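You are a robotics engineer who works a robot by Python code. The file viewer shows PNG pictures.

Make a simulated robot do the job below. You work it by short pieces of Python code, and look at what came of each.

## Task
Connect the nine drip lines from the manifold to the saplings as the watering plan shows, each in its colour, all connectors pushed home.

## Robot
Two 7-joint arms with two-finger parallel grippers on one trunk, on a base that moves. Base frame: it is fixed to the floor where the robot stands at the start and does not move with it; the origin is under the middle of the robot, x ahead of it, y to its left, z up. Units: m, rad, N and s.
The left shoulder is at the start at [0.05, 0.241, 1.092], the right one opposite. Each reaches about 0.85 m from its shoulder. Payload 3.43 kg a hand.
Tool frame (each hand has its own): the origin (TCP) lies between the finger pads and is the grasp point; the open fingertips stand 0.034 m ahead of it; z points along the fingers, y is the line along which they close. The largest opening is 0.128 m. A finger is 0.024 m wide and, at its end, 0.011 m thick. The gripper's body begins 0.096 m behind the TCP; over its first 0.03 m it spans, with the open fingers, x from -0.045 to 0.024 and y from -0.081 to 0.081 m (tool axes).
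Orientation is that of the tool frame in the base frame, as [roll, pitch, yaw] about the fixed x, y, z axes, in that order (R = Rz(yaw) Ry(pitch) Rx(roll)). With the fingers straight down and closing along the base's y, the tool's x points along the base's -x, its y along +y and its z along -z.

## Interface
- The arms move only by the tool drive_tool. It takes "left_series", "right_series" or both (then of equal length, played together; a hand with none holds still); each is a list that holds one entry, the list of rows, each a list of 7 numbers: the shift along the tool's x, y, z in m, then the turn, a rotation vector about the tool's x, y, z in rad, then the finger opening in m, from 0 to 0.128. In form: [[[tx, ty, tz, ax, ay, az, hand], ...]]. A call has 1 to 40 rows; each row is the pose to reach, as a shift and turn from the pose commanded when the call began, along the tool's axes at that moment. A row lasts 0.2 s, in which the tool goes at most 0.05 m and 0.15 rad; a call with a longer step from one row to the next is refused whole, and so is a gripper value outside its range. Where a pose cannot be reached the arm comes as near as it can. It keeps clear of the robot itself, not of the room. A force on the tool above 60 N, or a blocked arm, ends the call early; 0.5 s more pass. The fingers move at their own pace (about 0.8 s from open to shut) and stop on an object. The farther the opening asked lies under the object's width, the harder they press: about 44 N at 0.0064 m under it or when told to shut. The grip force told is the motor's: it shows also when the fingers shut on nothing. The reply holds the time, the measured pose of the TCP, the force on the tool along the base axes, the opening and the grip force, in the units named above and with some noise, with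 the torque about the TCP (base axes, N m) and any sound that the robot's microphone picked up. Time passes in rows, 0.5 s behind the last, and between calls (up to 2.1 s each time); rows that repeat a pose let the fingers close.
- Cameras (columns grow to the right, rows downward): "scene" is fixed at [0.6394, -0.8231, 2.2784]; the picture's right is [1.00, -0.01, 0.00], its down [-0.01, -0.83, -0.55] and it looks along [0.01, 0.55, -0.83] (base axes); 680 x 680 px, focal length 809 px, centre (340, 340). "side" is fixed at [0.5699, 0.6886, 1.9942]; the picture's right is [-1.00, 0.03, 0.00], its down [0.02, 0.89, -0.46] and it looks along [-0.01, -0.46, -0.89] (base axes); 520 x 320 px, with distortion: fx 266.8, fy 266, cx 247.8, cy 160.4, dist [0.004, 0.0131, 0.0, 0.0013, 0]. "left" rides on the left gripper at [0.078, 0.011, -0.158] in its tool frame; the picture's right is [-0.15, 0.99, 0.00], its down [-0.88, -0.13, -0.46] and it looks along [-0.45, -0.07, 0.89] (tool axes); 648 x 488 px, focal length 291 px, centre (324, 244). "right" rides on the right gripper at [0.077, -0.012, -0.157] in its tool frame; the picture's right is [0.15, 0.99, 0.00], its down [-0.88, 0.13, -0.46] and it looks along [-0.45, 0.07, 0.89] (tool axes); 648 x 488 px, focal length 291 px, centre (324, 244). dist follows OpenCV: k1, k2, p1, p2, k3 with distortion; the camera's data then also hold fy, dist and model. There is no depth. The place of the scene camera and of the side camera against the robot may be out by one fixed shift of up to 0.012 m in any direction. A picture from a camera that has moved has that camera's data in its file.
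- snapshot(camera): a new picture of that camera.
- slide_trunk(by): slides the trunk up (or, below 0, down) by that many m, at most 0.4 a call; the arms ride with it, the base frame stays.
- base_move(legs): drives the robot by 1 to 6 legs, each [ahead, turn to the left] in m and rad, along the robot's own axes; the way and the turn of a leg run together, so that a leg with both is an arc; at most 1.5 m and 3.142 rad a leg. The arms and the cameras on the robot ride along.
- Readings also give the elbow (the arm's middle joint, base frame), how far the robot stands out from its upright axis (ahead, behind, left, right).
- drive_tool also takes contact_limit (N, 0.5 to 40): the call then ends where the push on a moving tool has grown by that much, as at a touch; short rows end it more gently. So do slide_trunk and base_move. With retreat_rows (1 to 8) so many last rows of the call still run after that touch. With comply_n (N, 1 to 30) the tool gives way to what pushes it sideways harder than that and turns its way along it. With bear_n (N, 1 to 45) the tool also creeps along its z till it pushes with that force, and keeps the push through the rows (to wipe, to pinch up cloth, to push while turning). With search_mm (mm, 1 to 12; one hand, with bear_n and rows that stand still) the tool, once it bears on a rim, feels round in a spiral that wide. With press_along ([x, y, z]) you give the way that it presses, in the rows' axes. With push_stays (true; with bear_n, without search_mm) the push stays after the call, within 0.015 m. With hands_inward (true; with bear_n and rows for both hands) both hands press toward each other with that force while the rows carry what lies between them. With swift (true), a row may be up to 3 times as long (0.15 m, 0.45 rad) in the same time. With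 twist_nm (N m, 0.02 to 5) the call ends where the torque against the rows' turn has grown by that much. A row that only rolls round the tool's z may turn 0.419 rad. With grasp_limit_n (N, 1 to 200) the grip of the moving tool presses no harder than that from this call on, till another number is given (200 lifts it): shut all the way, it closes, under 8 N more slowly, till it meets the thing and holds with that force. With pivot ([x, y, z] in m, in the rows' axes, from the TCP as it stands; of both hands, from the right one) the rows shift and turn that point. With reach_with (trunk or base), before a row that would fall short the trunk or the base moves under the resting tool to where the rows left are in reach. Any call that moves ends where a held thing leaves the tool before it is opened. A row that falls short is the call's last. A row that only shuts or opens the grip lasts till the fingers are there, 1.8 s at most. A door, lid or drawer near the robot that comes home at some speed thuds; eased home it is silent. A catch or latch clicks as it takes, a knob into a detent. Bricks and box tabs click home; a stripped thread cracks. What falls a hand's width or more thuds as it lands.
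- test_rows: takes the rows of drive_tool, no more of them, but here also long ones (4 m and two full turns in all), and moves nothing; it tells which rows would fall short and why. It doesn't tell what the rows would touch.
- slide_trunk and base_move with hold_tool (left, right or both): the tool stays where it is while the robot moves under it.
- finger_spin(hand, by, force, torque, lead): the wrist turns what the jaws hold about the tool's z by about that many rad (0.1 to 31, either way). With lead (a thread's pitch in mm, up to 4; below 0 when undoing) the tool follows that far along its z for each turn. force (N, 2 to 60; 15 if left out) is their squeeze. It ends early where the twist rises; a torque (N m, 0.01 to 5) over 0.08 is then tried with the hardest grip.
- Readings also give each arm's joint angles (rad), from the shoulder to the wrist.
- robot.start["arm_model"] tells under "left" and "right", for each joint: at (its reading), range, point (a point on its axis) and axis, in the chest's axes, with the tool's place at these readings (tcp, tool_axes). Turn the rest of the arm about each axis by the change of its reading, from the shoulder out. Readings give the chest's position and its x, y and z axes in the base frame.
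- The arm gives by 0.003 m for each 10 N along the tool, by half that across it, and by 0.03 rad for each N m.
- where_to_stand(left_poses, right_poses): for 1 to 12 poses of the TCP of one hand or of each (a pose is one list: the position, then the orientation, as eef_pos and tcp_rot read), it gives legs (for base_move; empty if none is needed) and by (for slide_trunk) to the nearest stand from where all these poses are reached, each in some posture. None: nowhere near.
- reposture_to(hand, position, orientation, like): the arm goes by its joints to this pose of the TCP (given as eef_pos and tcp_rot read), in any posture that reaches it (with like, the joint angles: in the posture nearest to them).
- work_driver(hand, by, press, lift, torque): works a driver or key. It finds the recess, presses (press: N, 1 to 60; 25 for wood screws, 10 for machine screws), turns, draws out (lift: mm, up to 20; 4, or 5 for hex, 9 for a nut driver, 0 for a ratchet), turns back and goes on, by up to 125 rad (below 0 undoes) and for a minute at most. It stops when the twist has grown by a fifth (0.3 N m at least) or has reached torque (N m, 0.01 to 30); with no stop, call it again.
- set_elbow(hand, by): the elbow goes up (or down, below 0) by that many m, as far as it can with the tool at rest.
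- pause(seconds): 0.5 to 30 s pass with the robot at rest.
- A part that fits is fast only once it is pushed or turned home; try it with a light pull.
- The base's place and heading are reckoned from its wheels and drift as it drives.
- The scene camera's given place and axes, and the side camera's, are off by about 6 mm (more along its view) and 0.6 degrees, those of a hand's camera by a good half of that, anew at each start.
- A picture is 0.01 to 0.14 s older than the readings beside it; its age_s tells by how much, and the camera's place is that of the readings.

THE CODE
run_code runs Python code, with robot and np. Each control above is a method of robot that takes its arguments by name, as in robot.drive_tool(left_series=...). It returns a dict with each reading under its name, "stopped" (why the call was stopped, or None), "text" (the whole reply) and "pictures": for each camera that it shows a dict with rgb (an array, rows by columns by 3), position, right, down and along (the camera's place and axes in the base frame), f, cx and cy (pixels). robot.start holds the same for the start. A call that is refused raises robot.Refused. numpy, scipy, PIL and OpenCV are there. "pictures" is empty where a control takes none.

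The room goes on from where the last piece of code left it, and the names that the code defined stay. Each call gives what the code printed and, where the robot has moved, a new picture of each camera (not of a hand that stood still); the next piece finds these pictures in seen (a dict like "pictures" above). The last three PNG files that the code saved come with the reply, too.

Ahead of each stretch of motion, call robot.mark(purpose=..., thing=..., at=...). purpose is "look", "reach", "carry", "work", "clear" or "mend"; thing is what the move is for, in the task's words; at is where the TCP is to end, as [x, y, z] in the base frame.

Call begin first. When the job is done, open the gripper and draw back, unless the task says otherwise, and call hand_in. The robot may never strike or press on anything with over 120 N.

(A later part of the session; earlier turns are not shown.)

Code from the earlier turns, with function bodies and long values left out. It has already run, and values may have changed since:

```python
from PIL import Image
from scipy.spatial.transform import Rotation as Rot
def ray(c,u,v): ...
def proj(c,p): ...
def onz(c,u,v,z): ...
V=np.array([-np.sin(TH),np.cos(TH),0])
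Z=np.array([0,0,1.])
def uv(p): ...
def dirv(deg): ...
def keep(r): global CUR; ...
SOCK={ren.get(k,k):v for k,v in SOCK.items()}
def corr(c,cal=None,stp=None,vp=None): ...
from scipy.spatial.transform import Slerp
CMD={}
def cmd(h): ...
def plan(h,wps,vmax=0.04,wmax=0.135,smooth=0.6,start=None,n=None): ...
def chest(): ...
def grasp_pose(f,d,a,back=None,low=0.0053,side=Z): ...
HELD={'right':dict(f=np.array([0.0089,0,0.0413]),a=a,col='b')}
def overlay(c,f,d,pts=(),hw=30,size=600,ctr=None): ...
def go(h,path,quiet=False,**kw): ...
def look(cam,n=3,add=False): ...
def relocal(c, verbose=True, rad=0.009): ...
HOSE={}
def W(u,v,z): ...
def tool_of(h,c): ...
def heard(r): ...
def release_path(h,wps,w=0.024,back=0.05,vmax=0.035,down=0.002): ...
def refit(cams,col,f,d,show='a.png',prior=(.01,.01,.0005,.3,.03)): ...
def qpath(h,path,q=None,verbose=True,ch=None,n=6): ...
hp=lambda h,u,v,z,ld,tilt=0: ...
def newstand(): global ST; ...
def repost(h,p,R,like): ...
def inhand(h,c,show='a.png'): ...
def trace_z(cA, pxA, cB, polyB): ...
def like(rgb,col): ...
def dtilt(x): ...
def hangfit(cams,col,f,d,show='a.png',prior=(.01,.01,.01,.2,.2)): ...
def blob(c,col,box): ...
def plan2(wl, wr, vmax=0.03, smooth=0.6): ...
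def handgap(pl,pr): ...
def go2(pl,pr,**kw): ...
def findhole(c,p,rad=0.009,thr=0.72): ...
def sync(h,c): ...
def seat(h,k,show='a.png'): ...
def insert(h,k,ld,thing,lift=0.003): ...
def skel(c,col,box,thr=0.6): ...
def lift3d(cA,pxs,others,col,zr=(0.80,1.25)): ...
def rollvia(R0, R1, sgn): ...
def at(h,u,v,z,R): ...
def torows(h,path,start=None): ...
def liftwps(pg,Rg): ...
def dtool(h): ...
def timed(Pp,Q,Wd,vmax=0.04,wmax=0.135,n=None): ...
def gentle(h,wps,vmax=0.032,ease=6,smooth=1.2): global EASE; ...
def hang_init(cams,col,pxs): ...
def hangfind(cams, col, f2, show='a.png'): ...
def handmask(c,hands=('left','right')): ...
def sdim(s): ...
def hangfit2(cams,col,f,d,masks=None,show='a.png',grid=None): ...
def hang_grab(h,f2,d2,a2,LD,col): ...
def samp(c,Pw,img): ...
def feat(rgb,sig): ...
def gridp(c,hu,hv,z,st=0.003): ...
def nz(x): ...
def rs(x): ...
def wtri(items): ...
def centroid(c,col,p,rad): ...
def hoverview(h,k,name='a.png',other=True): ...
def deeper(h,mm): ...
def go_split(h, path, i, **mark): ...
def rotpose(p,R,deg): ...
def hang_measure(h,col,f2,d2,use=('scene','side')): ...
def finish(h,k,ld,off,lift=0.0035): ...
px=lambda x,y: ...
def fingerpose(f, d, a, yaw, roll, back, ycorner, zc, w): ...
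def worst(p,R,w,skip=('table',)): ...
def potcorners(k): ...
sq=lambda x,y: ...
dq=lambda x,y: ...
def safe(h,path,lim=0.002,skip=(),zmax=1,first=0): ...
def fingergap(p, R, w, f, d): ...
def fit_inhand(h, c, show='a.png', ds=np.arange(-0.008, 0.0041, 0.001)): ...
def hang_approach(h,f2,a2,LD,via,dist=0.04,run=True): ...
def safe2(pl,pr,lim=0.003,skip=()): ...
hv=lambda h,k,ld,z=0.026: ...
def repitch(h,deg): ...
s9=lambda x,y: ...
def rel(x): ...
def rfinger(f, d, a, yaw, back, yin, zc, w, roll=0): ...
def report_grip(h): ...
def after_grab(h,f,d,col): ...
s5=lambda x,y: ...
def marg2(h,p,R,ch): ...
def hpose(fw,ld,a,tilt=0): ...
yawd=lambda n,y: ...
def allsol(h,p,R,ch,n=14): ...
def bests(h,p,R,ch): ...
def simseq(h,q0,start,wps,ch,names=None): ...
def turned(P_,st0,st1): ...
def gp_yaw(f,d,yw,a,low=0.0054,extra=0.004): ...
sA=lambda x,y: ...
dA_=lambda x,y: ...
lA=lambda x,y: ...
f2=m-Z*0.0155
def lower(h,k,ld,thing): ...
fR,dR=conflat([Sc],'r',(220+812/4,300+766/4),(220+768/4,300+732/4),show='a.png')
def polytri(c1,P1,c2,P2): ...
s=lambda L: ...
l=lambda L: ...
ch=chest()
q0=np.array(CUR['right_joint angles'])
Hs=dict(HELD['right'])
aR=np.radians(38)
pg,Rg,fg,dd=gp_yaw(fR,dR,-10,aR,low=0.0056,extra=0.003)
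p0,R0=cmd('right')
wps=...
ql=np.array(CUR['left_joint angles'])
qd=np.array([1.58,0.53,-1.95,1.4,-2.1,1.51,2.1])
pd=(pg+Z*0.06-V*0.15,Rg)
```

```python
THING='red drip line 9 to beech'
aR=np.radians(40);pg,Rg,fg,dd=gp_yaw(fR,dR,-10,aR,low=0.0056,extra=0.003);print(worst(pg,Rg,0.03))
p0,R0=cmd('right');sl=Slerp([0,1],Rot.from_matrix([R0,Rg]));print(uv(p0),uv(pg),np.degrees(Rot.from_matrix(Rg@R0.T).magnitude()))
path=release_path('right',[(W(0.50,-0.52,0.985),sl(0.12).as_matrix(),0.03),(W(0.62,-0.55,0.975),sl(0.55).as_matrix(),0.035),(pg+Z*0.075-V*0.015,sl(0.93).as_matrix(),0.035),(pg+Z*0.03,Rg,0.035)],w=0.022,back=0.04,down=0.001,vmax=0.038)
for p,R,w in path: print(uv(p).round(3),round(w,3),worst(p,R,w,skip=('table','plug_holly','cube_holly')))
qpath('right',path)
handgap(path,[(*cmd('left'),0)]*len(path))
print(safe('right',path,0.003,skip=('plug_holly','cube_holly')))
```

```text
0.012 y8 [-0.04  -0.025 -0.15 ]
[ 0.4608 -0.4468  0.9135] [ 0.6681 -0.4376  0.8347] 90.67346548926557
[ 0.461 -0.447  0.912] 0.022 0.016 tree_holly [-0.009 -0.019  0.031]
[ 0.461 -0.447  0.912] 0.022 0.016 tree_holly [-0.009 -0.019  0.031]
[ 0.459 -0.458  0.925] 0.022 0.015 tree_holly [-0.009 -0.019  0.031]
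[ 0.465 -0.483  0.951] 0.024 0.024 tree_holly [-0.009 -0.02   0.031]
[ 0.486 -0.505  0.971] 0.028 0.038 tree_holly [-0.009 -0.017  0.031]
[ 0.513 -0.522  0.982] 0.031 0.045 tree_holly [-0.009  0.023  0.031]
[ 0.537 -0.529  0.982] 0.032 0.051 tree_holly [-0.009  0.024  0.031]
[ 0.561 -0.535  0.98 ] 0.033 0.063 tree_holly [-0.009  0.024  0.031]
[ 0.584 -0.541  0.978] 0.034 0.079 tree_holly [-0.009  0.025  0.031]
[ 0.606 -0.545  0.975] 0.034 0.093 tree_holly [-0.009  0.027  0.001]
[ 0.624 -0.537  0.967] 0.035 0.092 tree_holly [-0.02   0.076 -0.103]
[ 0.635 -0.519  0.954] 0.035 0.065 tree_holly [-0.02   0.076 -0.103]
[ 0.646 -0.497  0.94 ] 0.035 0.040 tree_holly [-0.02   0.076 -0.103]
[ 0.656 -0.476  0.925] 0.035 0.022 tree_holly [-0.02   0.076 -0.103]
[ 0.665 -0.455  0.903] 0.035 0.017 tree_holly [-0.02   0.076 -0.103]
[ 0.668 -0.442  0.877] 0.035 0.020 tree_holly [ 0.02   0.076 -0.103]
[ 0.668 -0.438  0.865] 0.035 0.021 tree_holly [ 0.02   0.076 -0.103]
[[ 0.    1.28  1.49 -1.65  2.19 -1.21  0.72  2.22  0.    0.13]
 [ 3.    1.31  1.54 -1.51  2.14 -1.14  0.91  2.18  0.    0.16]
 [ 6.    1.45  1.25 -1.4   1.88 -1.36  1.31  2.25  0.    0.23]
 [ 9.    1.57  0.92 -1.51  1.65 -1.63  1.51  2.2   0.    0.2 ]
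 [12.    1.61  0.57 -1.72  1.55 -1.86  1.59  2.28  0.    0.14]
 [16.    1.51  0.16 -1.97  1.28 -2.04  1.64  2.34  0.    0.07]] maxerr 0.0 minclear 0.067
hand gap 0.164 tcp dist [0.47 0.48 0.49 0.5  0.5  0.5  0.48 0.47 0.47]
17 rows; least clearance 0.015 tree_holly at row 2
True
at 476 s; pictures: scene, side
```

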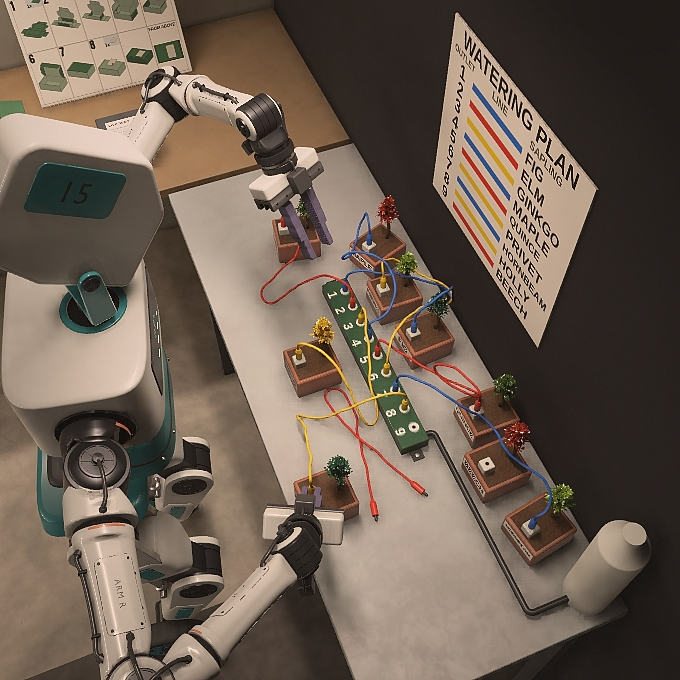

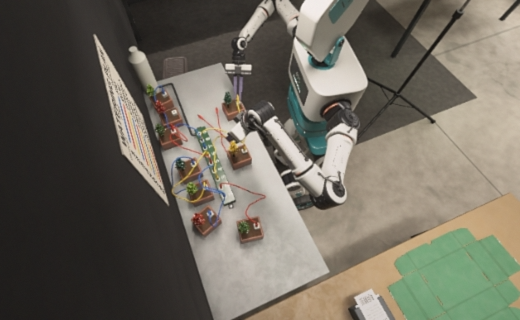

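```python
p0,R0=cmd('right')
pa=release_path('right',[(p0-R0[:,2]*0.058+Z*0.004,R0,0.026)],w=0.022,back=0.035,down=0.001,vmax=0.035)
if safe('right',pa,0.003,skip=('plug_holly','cube_holly')):
    robot.mark(purpose='clear',thing='yellow drip line 8 at the holly',at=pa[-1][0].tolist())
    r=go('right',pa)
    if not r['stopped']:
        ch_=relocal(look('right',2))
        Image.fromarray(overlay(ch_,SOCK['holly'],-Z,[SOCK['holly']],hw=42,size=500)).save('a.png')
        pb=plan('right',[(W(0.50,-0.52,0.985),sl(0.12).as_matrix(),0.03),(W(0.62,-0.55,0.975),sl(0.55).as_matrix(),0.035),(pg+Z*0.075-V*0.015,sl(0.93).as_matrix(),0.035),(pg+Z*0.03,Rg,0.035)],vmax=0.038)
        if safe('right',pb,0.008):
            robot.mark(purpose='reach',thing=THING+', first connector',at=pg.tolist())
            r=go('right',pb)
            Rr=relocal(look('right',4));CMD['right']=tool_of('right',Rr)
            Sc=corr(look('scene',5))
            fR,dR=refit([Rr],'r',fR,dR,show='b.png')
```

```text
6 rows; least clearance 0.016 tree_holly at row 2
right t 478.6 uvz [ 0.4413 -0.4845  0.9601] err [-2.2 -2.2  0.1] 0.005 F [-0.6 -0.3 -0.5] w 0.0254 gf 0.2 q [ 1.36  1.64 -1.58  2.2  -1.05  0.9   2.12] cz 1.1897 []
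relocal right 2 [ 0.2  0.2 -0.4 -0.9  0.   0.1] res 0.11
14 rows; least clearance 0.017 tree_holly at row 11
right t 481.8 uvz [ 0.6689 -0.4401  0.8661] err [ 0.9 -2.5  1.4] 0.003 F [-0.4  0.7 -0.1] w 0.0343 gf 0.1 q [ 1.5   0.17 -1.93  1.29 -2.07  1.66  2.33] cz 1.1899 []
relocal right 1 [ 0.2  1.1 -0.1  1.1 -0.2  1. ] res 0.04
f [ 0.6802 -0.4703  0.8066] yaw,pitch [-65.3  -0.2] err 0.014
at 482 s; pictures: scene, right, side, a.png, b.png
```

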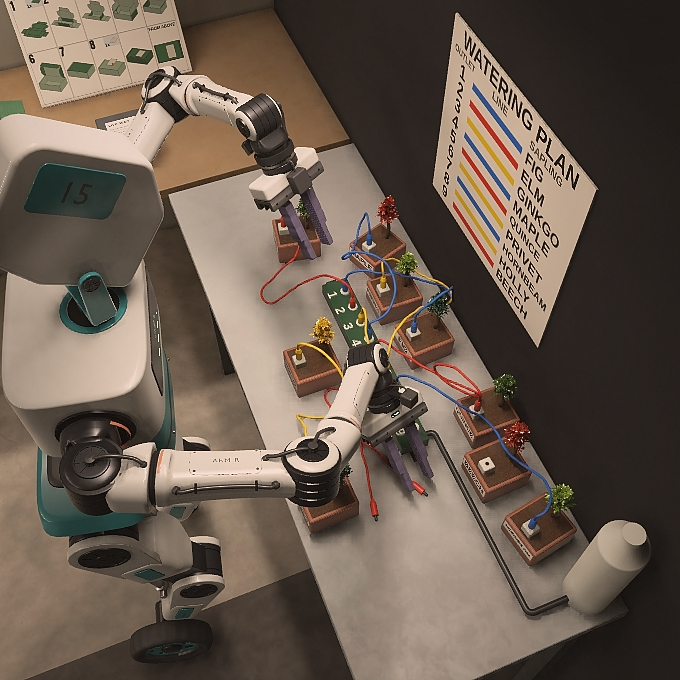

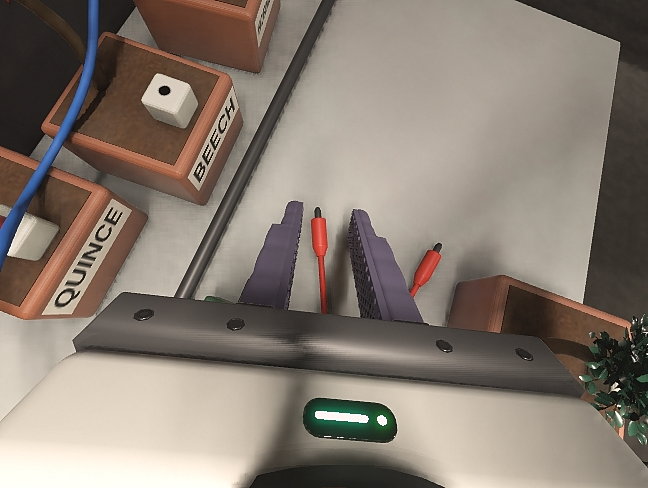

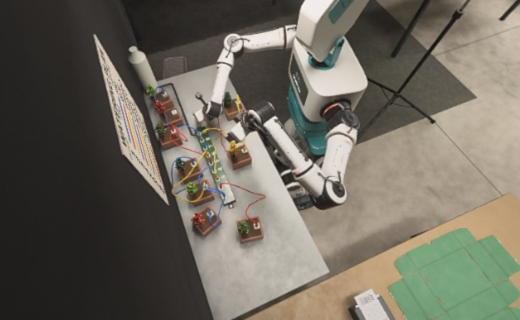

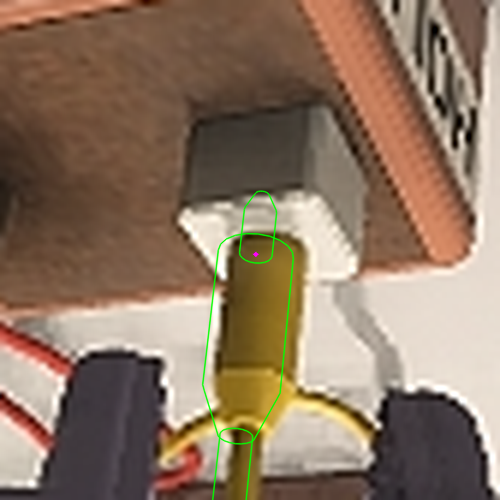

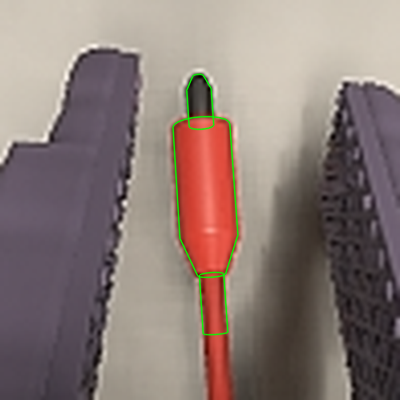

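```python
pg,Rg,fg,dd=gp_yaw(fR,dR,-10,aR,low=0.0056,extra=0.003)
print(worst(pg,Rg,0.03),fingergap(pg,Rg,0.03,fR,dR))
path=plan('right',[(pg,Rg,0.03)],vmax=0.012)+[(pg,Rg,0.03),(pg,Rg,0),(pg,Rg,0)]
if safe('right',path,0.005,skip=('table',)):
    r=go('right',path,contact_limit=10)
    c=after_grab('right',fg,dd,'r')
```

```text
0.013 y8 [-0.04  -0.025 -0.15 ] 0.007866117483528041
8 rows; least clearance 0.013 y8 at row 4
right t 484.5 uvz [ 0.6686 -0.4374  0.8346] err [ 0.   1.1 -0.3] 0.005 F [ 0.   0.6 -0.5] w 0.0112 gf 44.1 q [ 1.43  0.14 -1.95  1.23 -2.1   1.61  2.34] cz 1.1898 []
in hand [10.5  0.2 45.1]
axial shift [0.2 0.9] err 0.039
front corner behind face 6.1 off axis 9.6
low corner behind face 24.5 off axis -5.8
at 485 s; pictures: scene, right, side, a.png
```

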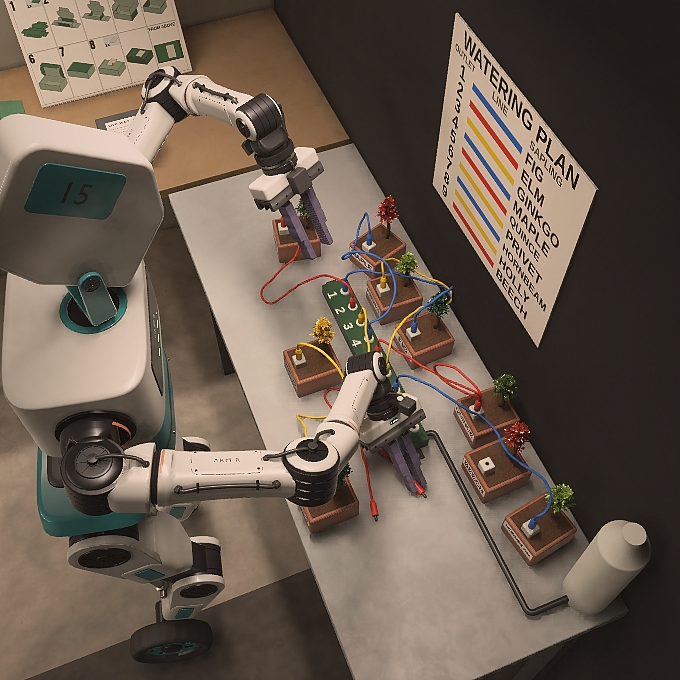

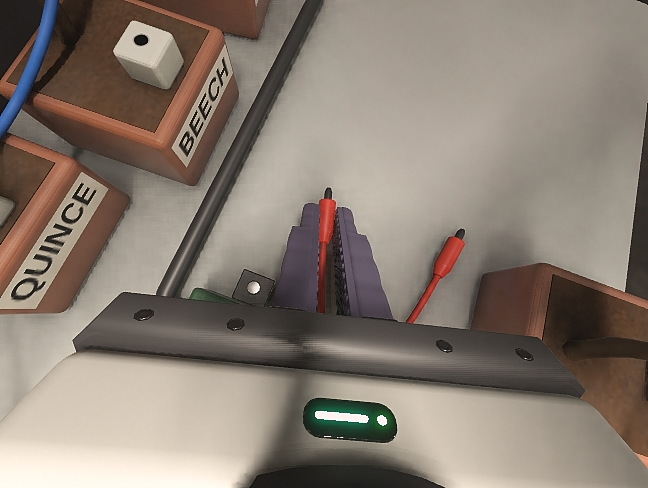

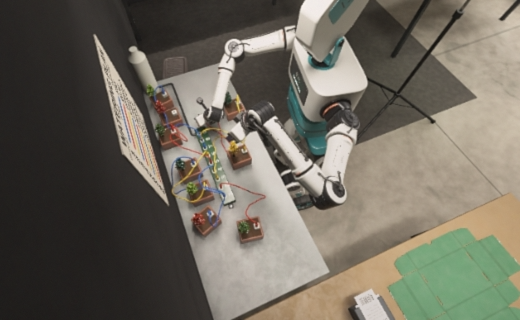

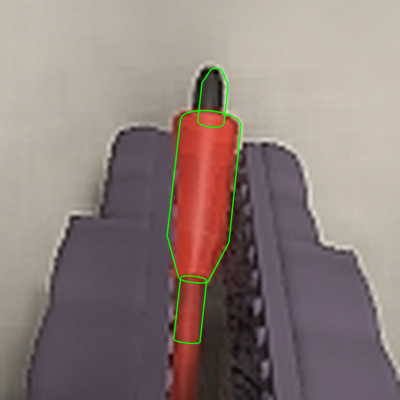

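```python
p0,R0=cmd('right')
wps=[(p0+Z*0.035-V*0.035,R0,0),hp('right',0.665,-0.63,0.90,280,70),hp('right',0.645,-0.665,1.0,265,35),hp('right',0.635,-0.64,1.10,252,10)]
path=gentle('right',wps,vmax=0.03)
for p,R,w in path[::2]: print(uv(p).round(3),uv(p+R@HELD['right']['f']).round(3),worst(p,R,0.012,skip=()))
qpath('right',path)
if safe('right',path,0.008,skip=('table',)):
    robot.mark(purpose='carry',thing=THING,at=path[-1][0].tolist())
    r=go('right',path)
    Sc=corr(look('scene',4));Lc=relocal(look('left',3))
    Image.fromarray(np.clip(Sc['rgb'],0,255).astype(np.uint8)[320:620,240:560]).resize((1280,1200),Image.BICUBIC).save('a.png')
    Image.fromarray(np.clip(Lc['rgb'],0,255).astype(np.uint8)[50:330,120:440]).resize((1280,1120),Image.BICUBIC).save('b.png')
```

```text
[ 0.668 -0.438  0.836] [ 0.677 -0.473  0.808] 0.004 table [-0.009  0.014  0.031]
[ 0.667 -0.453  0.848] [ 0.677 -0.489  0.819] 0.015 table [-0.009  0.014  0.031]
[ 0.666 -0.485  0.871] [ 0.675 -0.519  0.841] 0.009 tree_holly [-0.02   0.076 -0.125]
[ 0.664 -0.533  0.902] [ 0.671 -0.564  0.868] 0.043 tree_holly [-0.02   0.076 -0.125]
[ 0.661 -0.583  0.933] [ 0.666 -0.608  0.895] 0.098 table [-0.009  0.014  0.031]
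[ 0.655 -0.623  0.974] [ 0.658 -0.64   0.931] 0.133 plug_hornbeam [ 0.009 -0.014  0.031]
[ 0.649 -0.649  1.018] [ 0.65  -0.655  0.972] 0.129 bottle [ 0.02  -0.076 -0.103]
[ 0.641 -0.662  1.065] [ 0.643 -0.656  1.019] 0.143 bottle [ 0.02  -0.076 -0.103]
[ 0.634 -0.662  1.107] [ 0.638 -0.648  1.063] 0.170 bottle [ 0.02  -0.076 -0.103]
[ 0.63  -0.661  1.133] [ 0.636 -0.642  1.091] 0.189 bottle [ 0.02  -0.076 -0.103]
[ 0.628 -0.66   1.141] [ 0.635 -0.64   1.1  ] 0.195 bottle [ 0.02  -0.076 -0.103]
[[ 0.    1.44  0.15 -1.95  1.24 -2.1   1.61  2.34  0.    0.04]
 [ 4.    1.53  0.32 -1.92  1.35 -2.04  1.59  2.27  0.    0.07]
 [ 8.    1.64  0.63 -1.8   1.35 -1.82  1.52  1.95  0.    0.16]
 [12.    1.72  0.76 -1.63  0.96 -1.4   1.64  1.6   0.    0.22]
 [16.    1.79  0.77 -1.54  0.6  -1.07  1.83  1.57  0.    0.25]
 [20.    1.82  0.81 -1.55  0.58 -0.92  1.85  1.64  0.    0.25]] maxerr 0.0 minclear 0.044
21 rows; least clearance 0.009 tree_holly at row 4
right t 489.0 uvz [ 0.6302 -0.6584  1.1423] err [1.7 1.7 0.9] 0.003 F [ 0.3  1.1 -0.6] w 0.0113 gf 44.1 q [ 1.74  0.8  -1.32  0.56 -1.09  1.89  1.66] cz 1.1935 []
relocal left 2 [-0.1 -0.1 -0.1 -0.   0.4 -0.3] res 0.04
at 490 s; pictures: scene, right, side, a.png, b.png
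```

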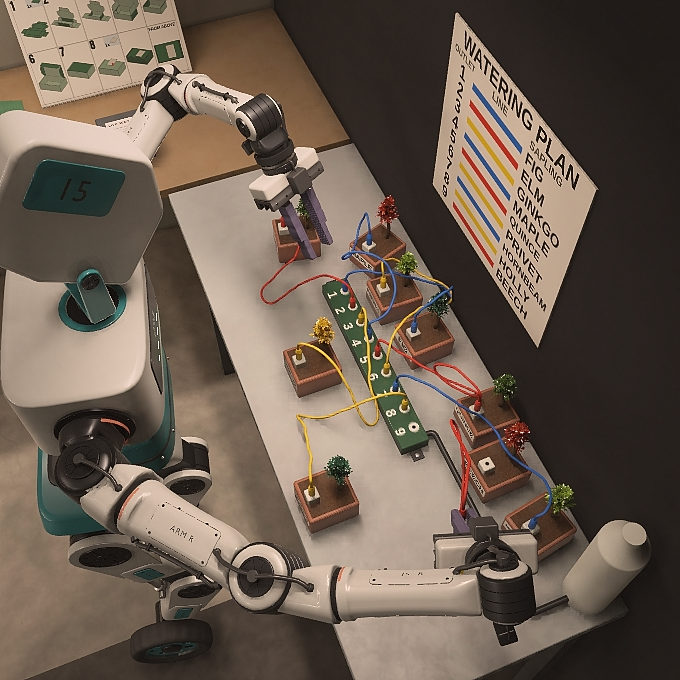

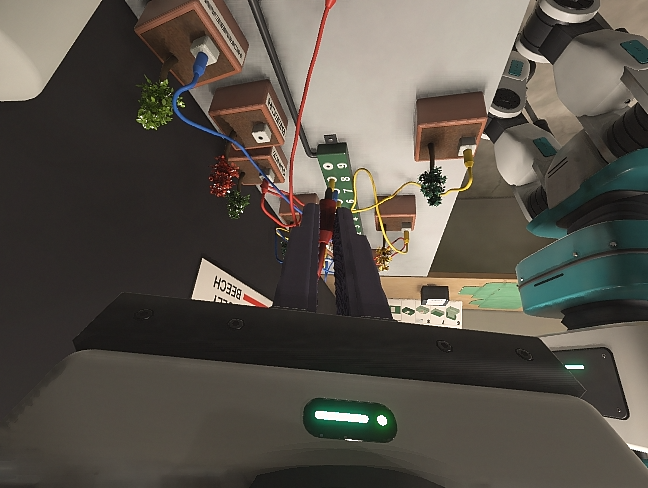

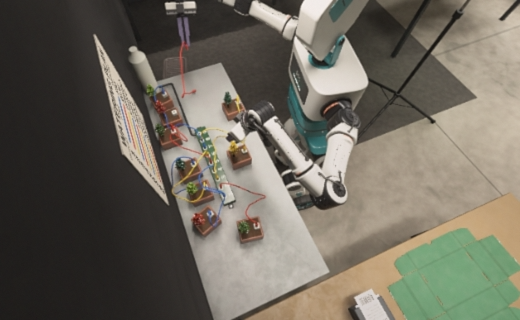

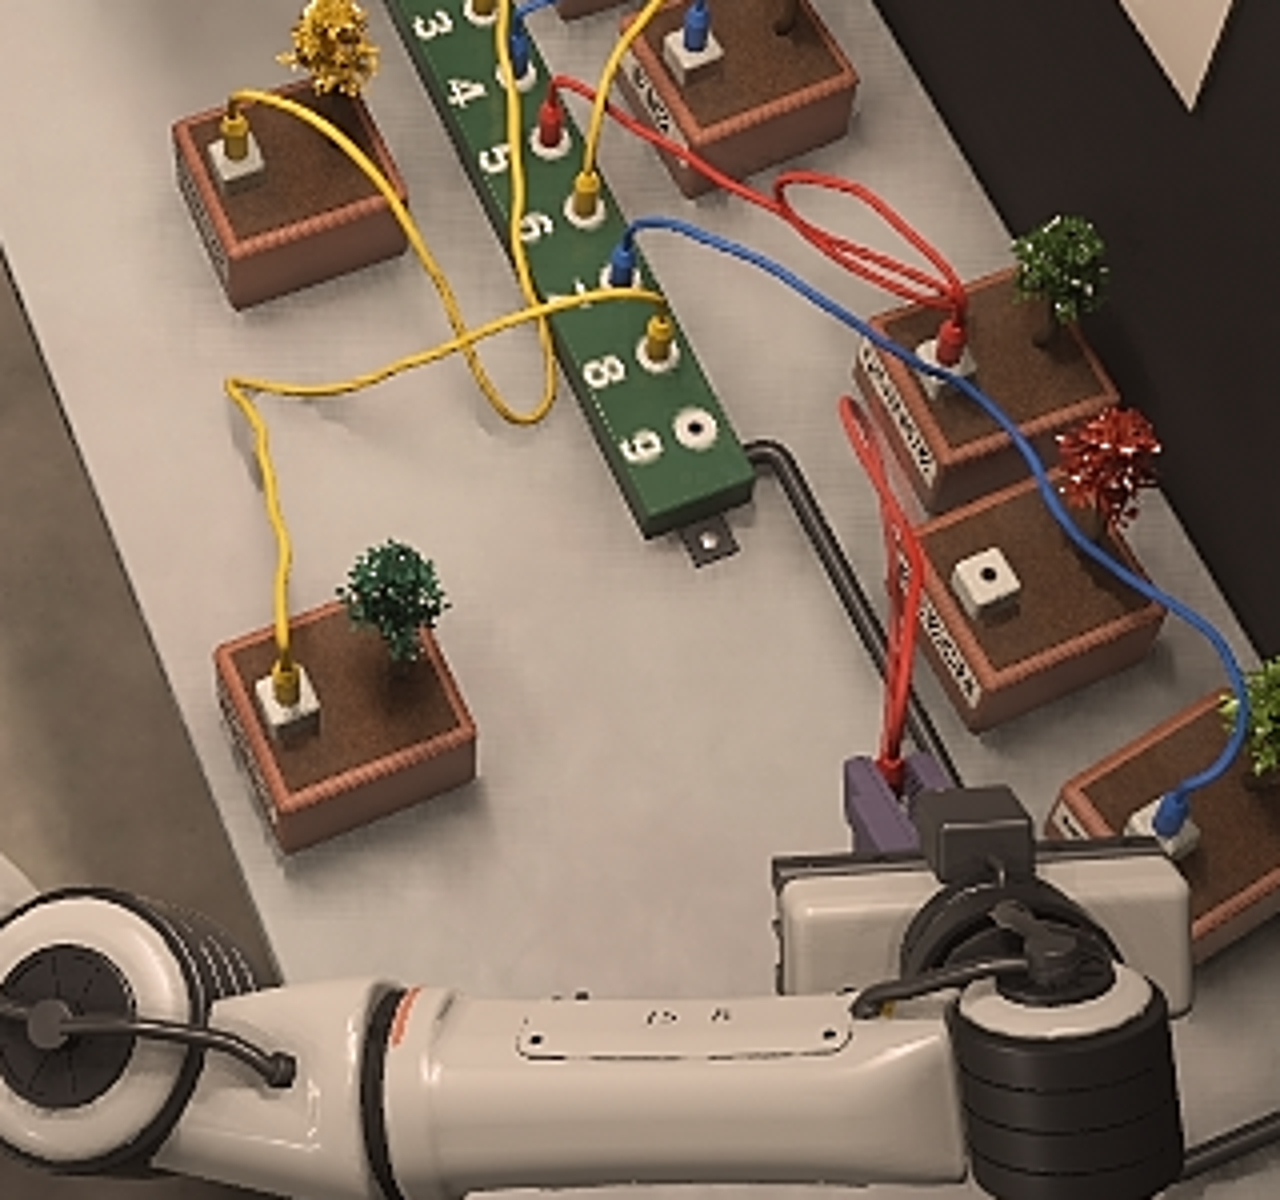

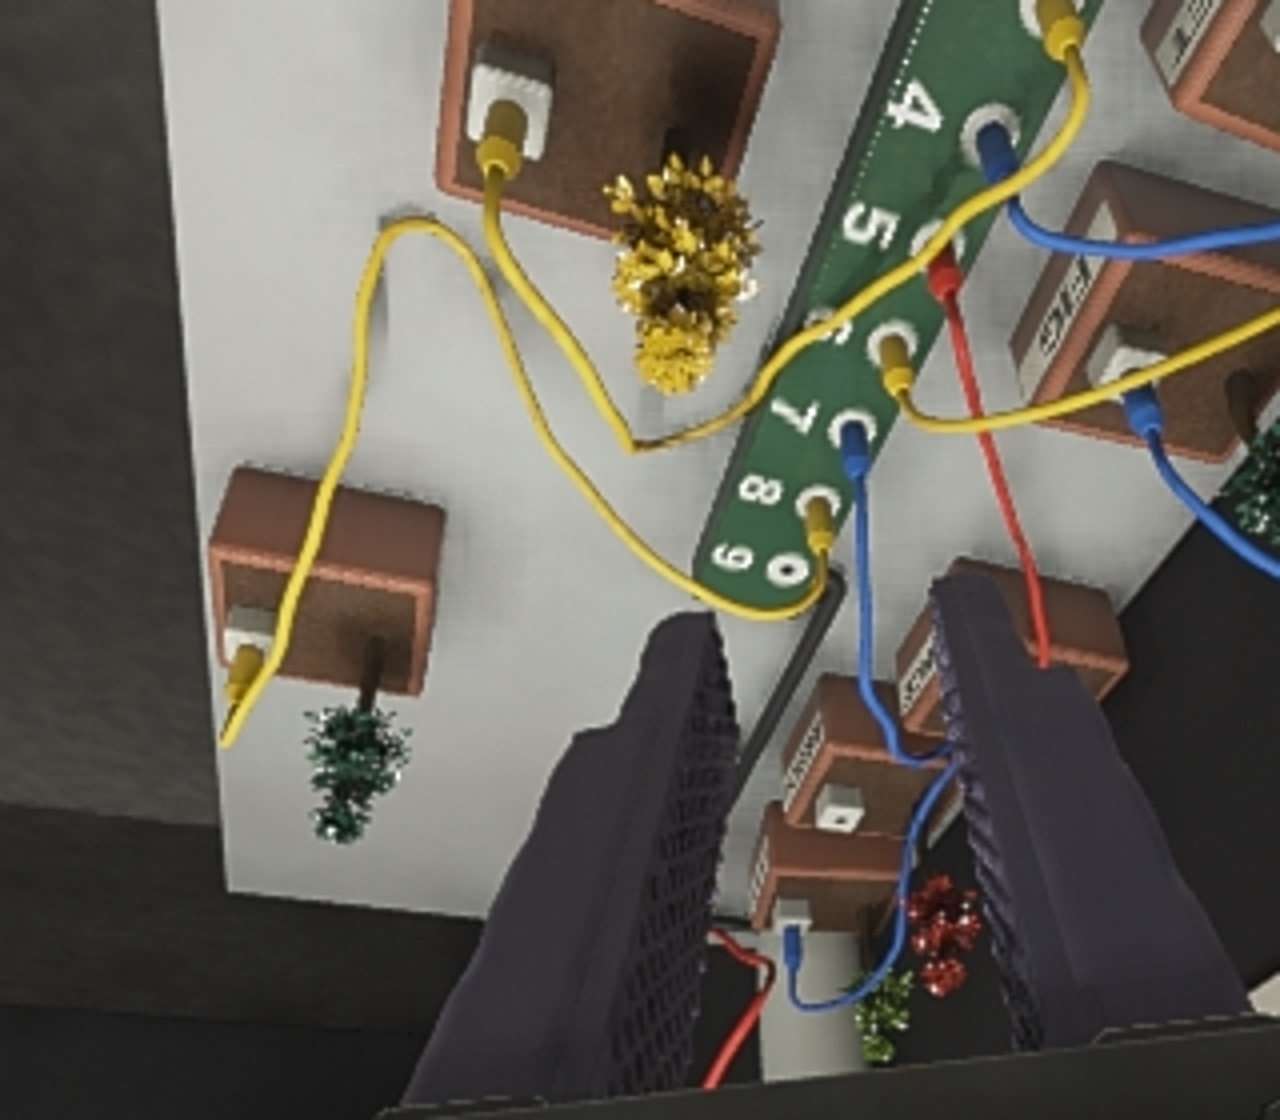

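```python
wps=[hp('right',0.625,-0.59,1.27,243,-10),hp('right',0.61,-0.50,1.405,240,-20)]
path=gentle('right',wps,vmax=0.028)
qpath('right',path);handgap(path,[(*cmd('left'),0)]*len(path))
if safe('right',path,0.01):
    robot.mark(purpose='carry',thing=THING,at=path[-1][0].tolist())
    r=go('right',path)
    Sc=corr(look('scene',4));Lc=relocal(look('left',3));Sd=corr(look('side',4))
    Image.fromarray(np.clip(Sc['rgb'],0,255).astype(np.uint8)[300:600,300:620]).resize((1280,1200),Image.BICUBIC).save('a.png')
    Image.fromarray(np.clip(Lc['rgb'],0,255).astype(np.uint8)).resize((1296,976),Image.BICUBIC).save('b.png')
    Image.fromarray(np.clip(Sd['rgb'],0,255).astype(np.uint8)[0:160,120:300]).resize((1080,960),Image.BICUBIC).save('c.png')
```

```text
[[ 0.    1.75  0.81 -1.35  0.58 -1.06  1.88  1.67  0.    0.25]
 [ 3.    1.81  0.85 -1.41  0.63 -0.94  1.86  1.74  0.    0.26]
 [ 6.    1.91  0.91 -1.41  0.72 -0.79  1.82  1.92  0.    0.26]
 [10.    2.04  0.96 -1.41  0.88 -0.64  1.69  2.17  0.    0.27]
 [13.    2.13  0.96 -1.41  0.98 -0.59  1.58  2.33  0.    0.27]
 [17.    2.19  0.95 -1.43  1.01 -0.56  1.53  2.39  0.    0.27]] maxerr 0.0 minclear 0.254
hand gap 0.436 tcp dist [0.59 0.58 0.57 0.57 0.56 0.55 0.54 0.54 0.53]
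18 rows; least clearance 0.197 bottle at row 0
right t 494.0 uvz [ 0.5946 -0.5326  1.4301] err [ 4.1  1.2 -0.2] 0.009 F [-0.5 -0.7 -1.2] w 0.0113 gf 43.8 q [ 2.    0.89 -1.05  0.98 -0.78  1.62  2.48] cz 1.1935 []
relocal left 2 [-0.1 -0.1 -0.1 -0.   0.5 -0.4] res 0.05
at 498 s; pictures: scene, right, side, a.png, b.png, c.png
```

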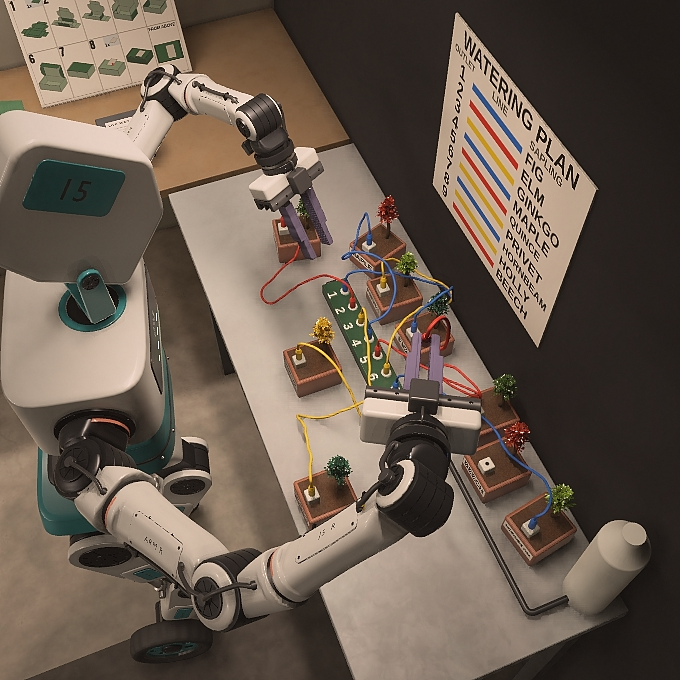

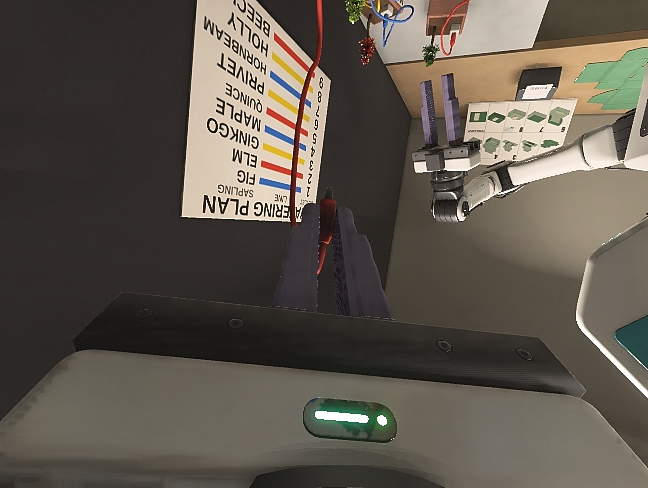

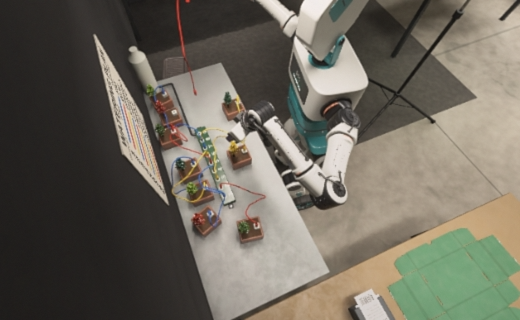

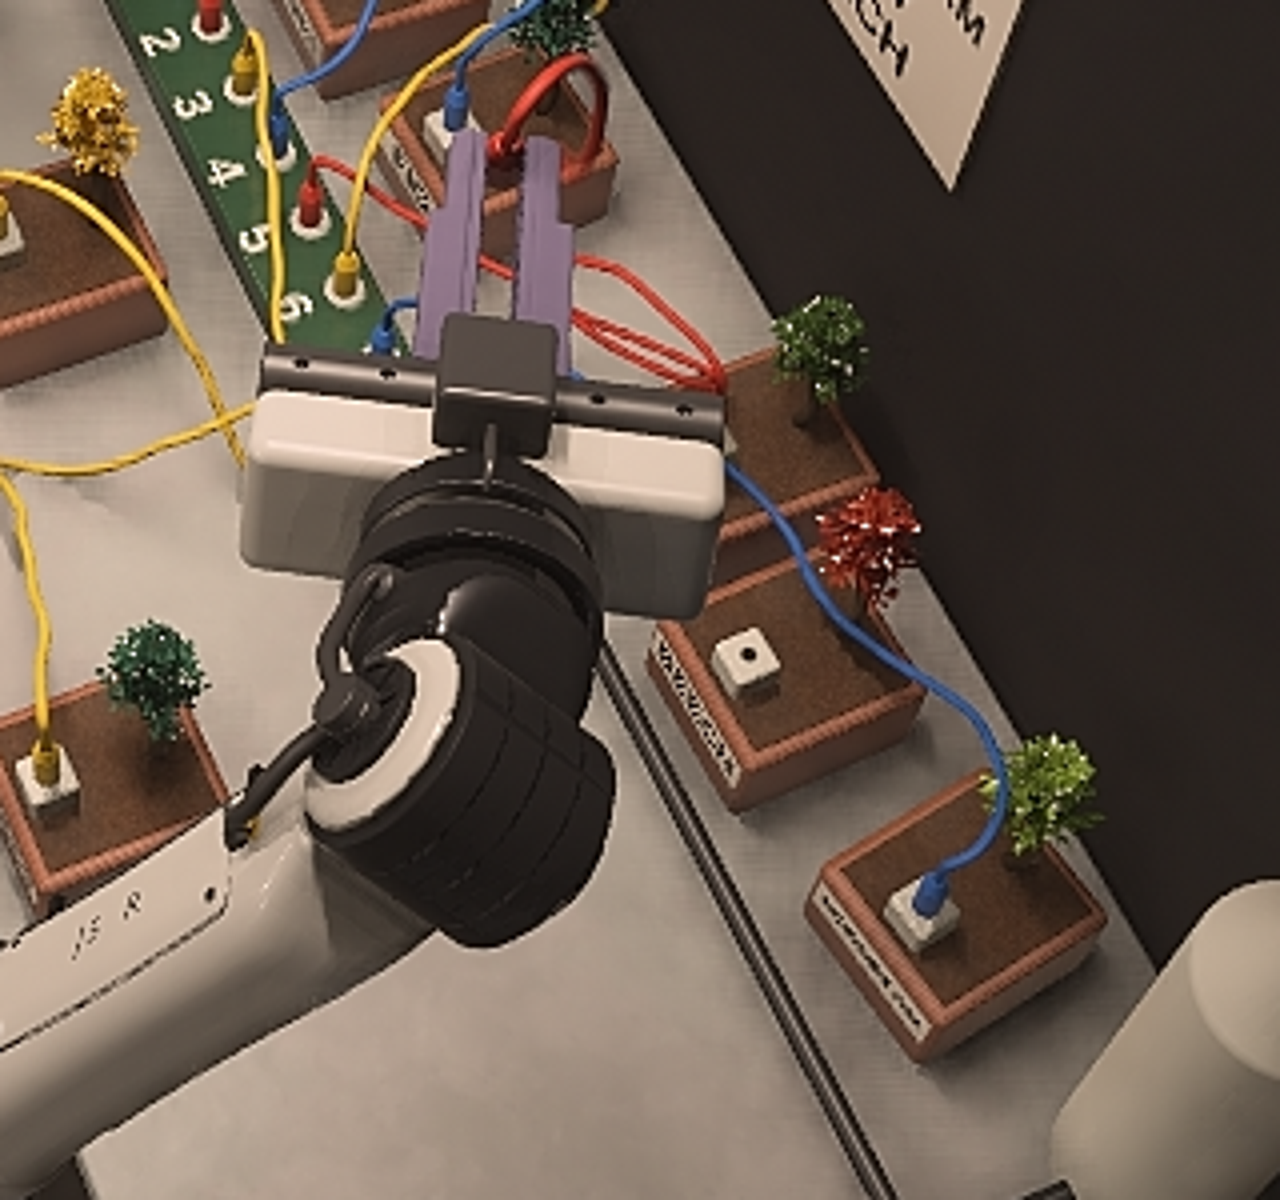

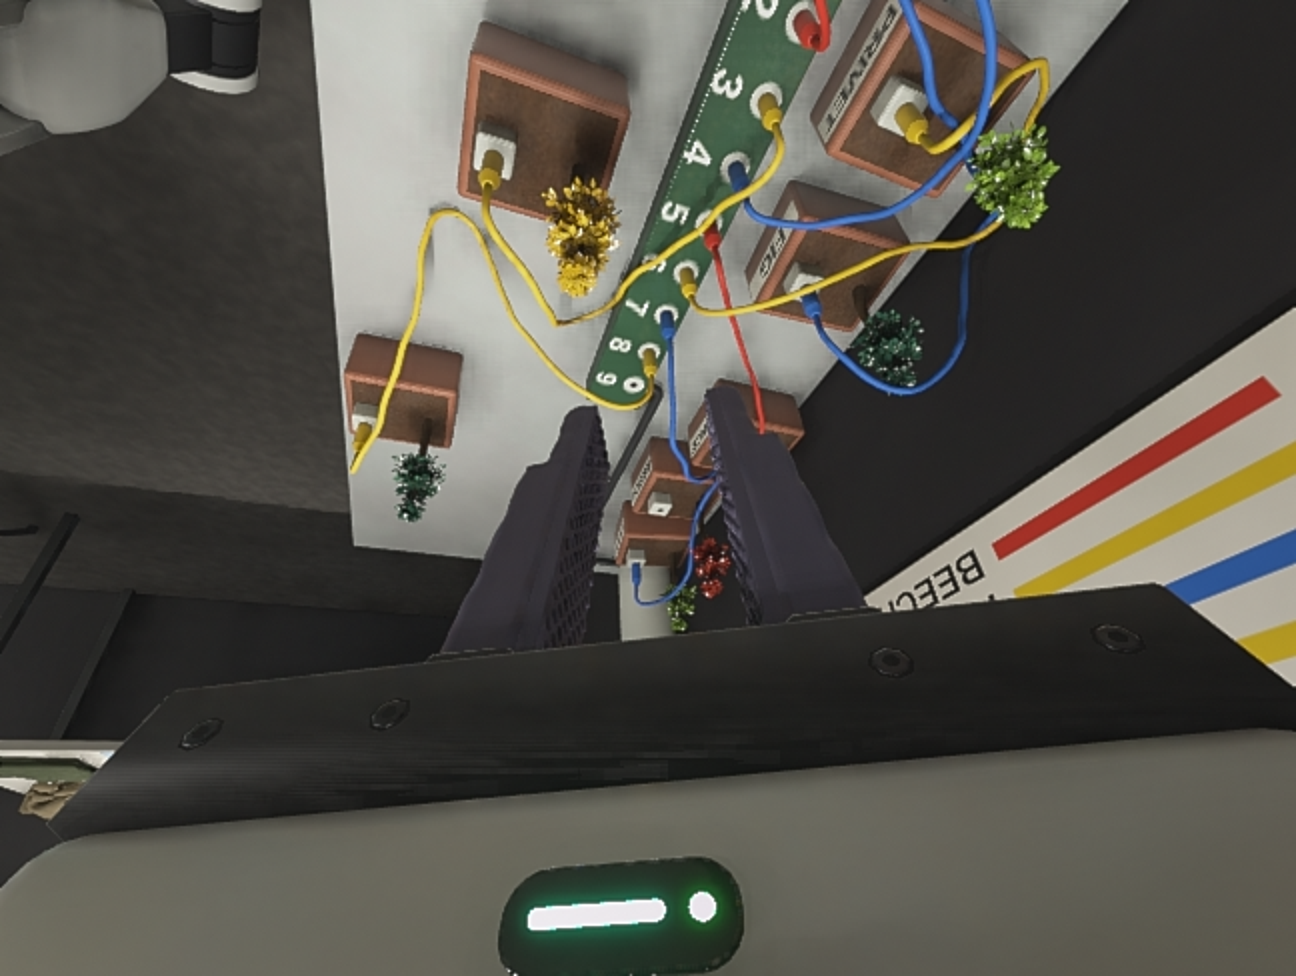

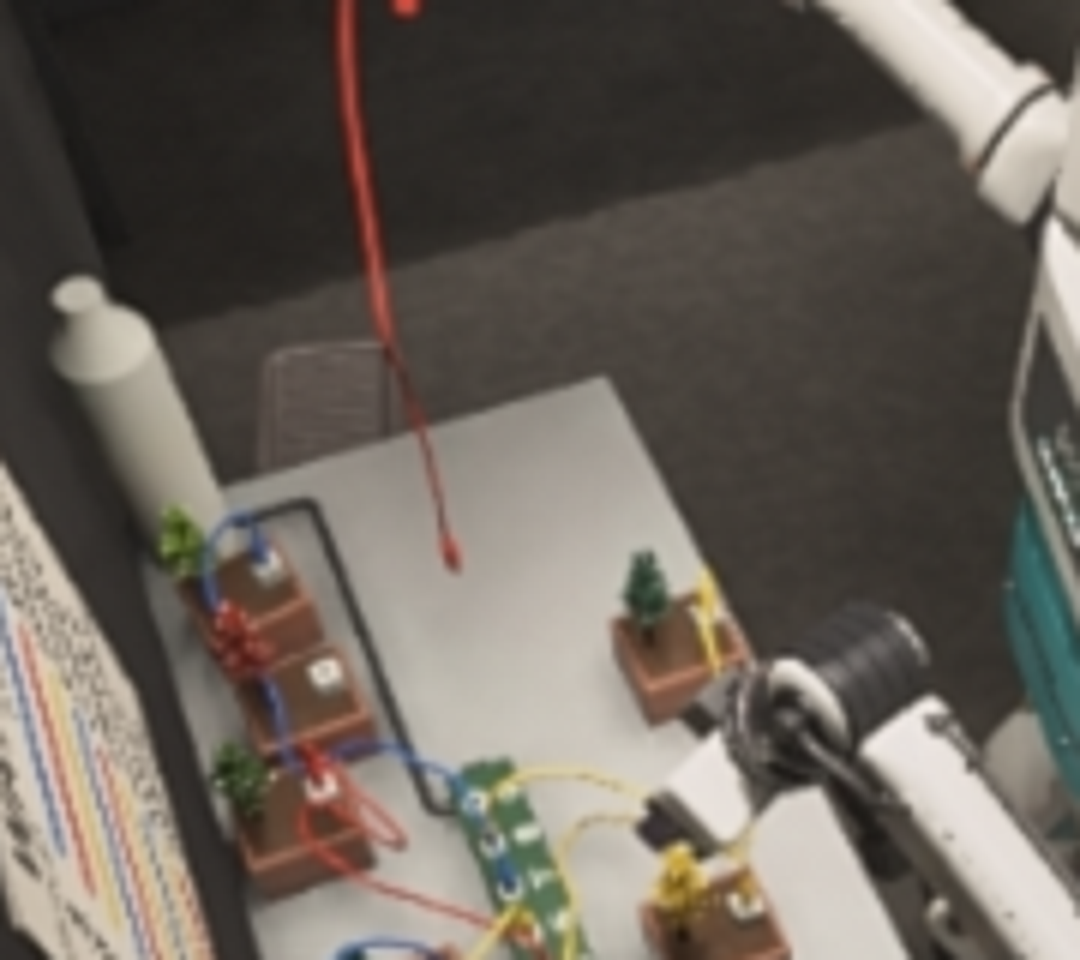

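```python
Rr=corr(look('right',3))
pxs=(120+452/6,553/6)
for z in(0.94,0.96,0.98,1.0,1.02): X=onz(Sd,*pxs,z);print(z,uv(X),proj(Sc,X).round(0),proj(Lc,X).round(0))
P2=np.array([(120+x/6,y/6) for x,y in[(345,0),(348,120),(362,230),(385,330),(415,420),(437,490),(450,545)]]);t=np.linspace(0,len(P2)-1,300);Q=np.stack([np.interp(t,np.arange(len(P2)),P2[:,i]) for i in(0,1)],1)
for a in[(320,2),(319,40),(309,80),(298,130)]:
    o,d=ray(Rr,*a);X=o+np.outer(np.arange(0.1,0.4,0.001),d);dd_=np.linalg.norm(proj(Sd,X)[:,None]-Q[None],axis=2).min(1);i=dd_.argmin();print(a,uv(X[i]),dd_[i].round(2))
```

```text
0.94 [ 0.6601 -0.5121  0.94  ] [429. 486.] [271. 274.]
0.96 [ 0.6624 -0.494   0.96  ] [427. 472.] [273. 278.]
0.98 [ 0.6646 -0.476   0.98  ] [425. 458.] [276. 283.]
1.0 [ 0.6669 -0.458   1.    ] [423. 444.] [279. 288.]
1.02 [ 0.6691 -0.4399  1.02  ] [420. 429.] [282. 293.]
(320, 2) [ 0.6748 -0.4423  1.2175] 0.09
(319, 40) [ 0.6775 -0.4317  1.2452] 0.08
(309, 80) [ 0.6743 -0.4467  1.2899] 0.11
(298, 130) [ 0.6662 -0.4684  1.343 ] 0.09
at 498 s; pictures: none, as the robot has not moved
```

```python
f2=W(0.664,-0.477,0.964);a2=np.radians(61)
for LD in(115,125,135):
    print(LD);print(hang_approach('left',f2,a2,LD,Z*0.03,dist=0.05,run=False))
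    pg2,Rg2=grasp_pose(f2,-Z,a2,low=0.009,side=dirv(LD));print(worst(pg2,Rg2,0.04),bests('left',pg2,Rg2,chest()))
```

```text
115
[[ 0.    1.9   1.   -1.36  2.01  1.86 -1.45  0.19  0.    0.16]
 [ 4.    1.81  0.66 -1.45  1.92  1.66 -1.3   0.4   0.    0.16]
 [ 8.    1.72  0.29 -1.52  1.65  1.49 -1.21  0.49  0.    0.17]
 [12.    1.6   0.01 -1.54  1.32  1.4  -1.14  0.41  0.    0.16]] maxerr 0.0 minclear 0.156
hand gap 0.224 tcp dist [0.53 0.49 0.46 0.44 0.42 0.43 0.44]
13 rows; least clearance 0.057 tree_holly at row 11
True
0.084 tree_holly [ 0.009 -0.031 -0.014] d0.55  m0.12 c0.142 [1.6, -0.2, -1.5, 1.0, -1.7, 1.1, -2.9] m0.23 c0.142 [1.6, -0.2, -1.5, 1.0, 1.4, -1.1, 0.3]
125
[[ 0.    1.9   1.   -1.37  2.01  1.85 -1.45  0.2   0.    0.16]
 [ 4.    1.83  0.64 -1.46  1.94  1.63 -1.3   0.5   0.    0.16]
 [ 8.    1.75  0.26 -1.54  1.69  1.45 -1.23  0.67  0.    0.16]
 [12.    1.64 -0.03 -1.58  1.36  1.32 -1.17  0.69  0.    0.15]] maxerr 0.0 minclear 0.153
hand gap 0.214 tcp dist [0.52 0.49 0.46 0.43 0.42 0.42 0.44]
13 rows; least clearance 0.050 tree_holly at row 11
True
0.085 tree_holly [ 0.009 -0.031 -0.014] d0.55  m0.21 c0.140 [1.6, -0.2, -1.6, 1.0, -1.8, 1.1, -2.6] m0.21 c0.140 [1.6, -0.2, -1.6, 1.0, 1.3, -1.1, 0.5]
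135
[[ 0.    1.9   1.   -1.37  2.01  1.85 -1.45  0.21  0.    0.15]
 [ 4.    1.84  0.63 -1.47  1.96  1.61 -1.31  0.59  0.    0.15]
 [ 8.    1.77  0.21 -1.56  1.7   1.42 -1.25  0.83  0.    0.16]
 [12.    1.67 -0.1  -1.62  1.35  1.28 -1.22  0.93  0.    0.15]] maxerr 0.0 minclear 0.146
hand gap 0.204 tcp dist [0.52 0.49 0.45 0.43 0.42 0.42 0.44]
13 rows; least clearance 0.045 tree_holly at row 10
True
0.088 tree_holly [ 0.009 -0.031 -0.014] d0.55  m0.16 c0.136 [1.6, -0.2, -1.6, 1.0, -1.8, 1.2, -2.4] m0.16 c0.136 [1.6, -0.2, -1.6, 1.0, 1.3, -1.2, 0.7]
at 498 s; pictures: scene, side
```

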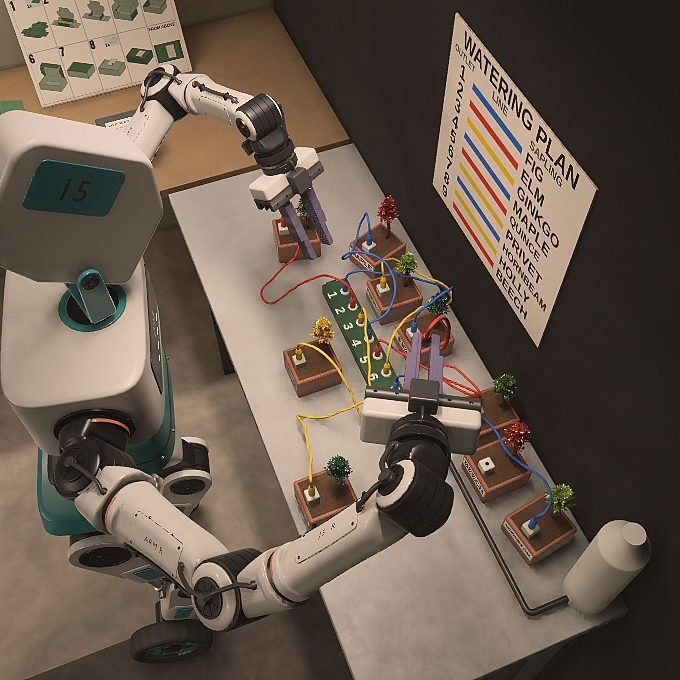

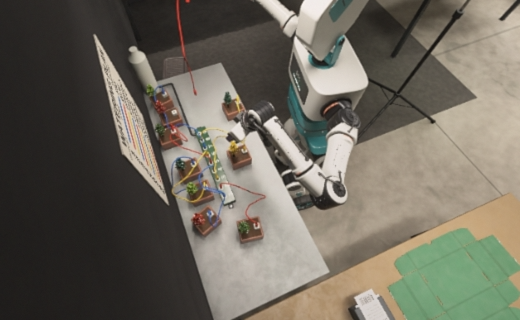

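```python
LD=125;Sd0=Sd
hang_approach('left',f2,a2,LD,Z*0.03,dist=0.05)
Lc=relocal(look('left',3));print(proj(Lc,f2))
Image.fromarray(np.clip(Lc['rgb'],0,255).astype(np.uint8)[120:320,220:420]).resize((1000,1000),Image.BICUBIC).save('a.png')
```

```text
[[ 0.    1.9   1.   -1.37  2.01  1.85 -1.45  0.2   0.    0.16]
 [ 4.    1.83  0.64 -1.46  1.94  1.63 -1.3   0.5   0.    0.16]
 [ 8.    1.75  0.26 -1.54  1.69  1.45 -1.23  0.67  0.    0.16]
 [12.    1.64 -0.03 -1.58  1.36  1.32 -1.17  0.69  0.    0.15]] maxerr 0.0 minclear 0.153
hand gap 0.214 tcp dist [0.52 0.49 0.46 0.43 0.42 0.42 0.44]
13 rows; least clearance 0.050 tree_holly at row 11
left t 500.9 uvz [ 0.6284 -0.4198  1.0081] err [ 3.4  1.5 -0.5] 0.005 F [-0.5 -0.2 -0.2] w 0.0392 gf 0.0 q [ 1.67 -0.03 -1.63  1.35  1.36 -1.13  0.7 ] cz 1.1932 []
relocal left 2 [-0.5  0.1 -0.  -0.1  0.6  0.3] res 0.06
[329.8106 238.4969]
at 501 s; pictures: scene, left, side, a.png
```

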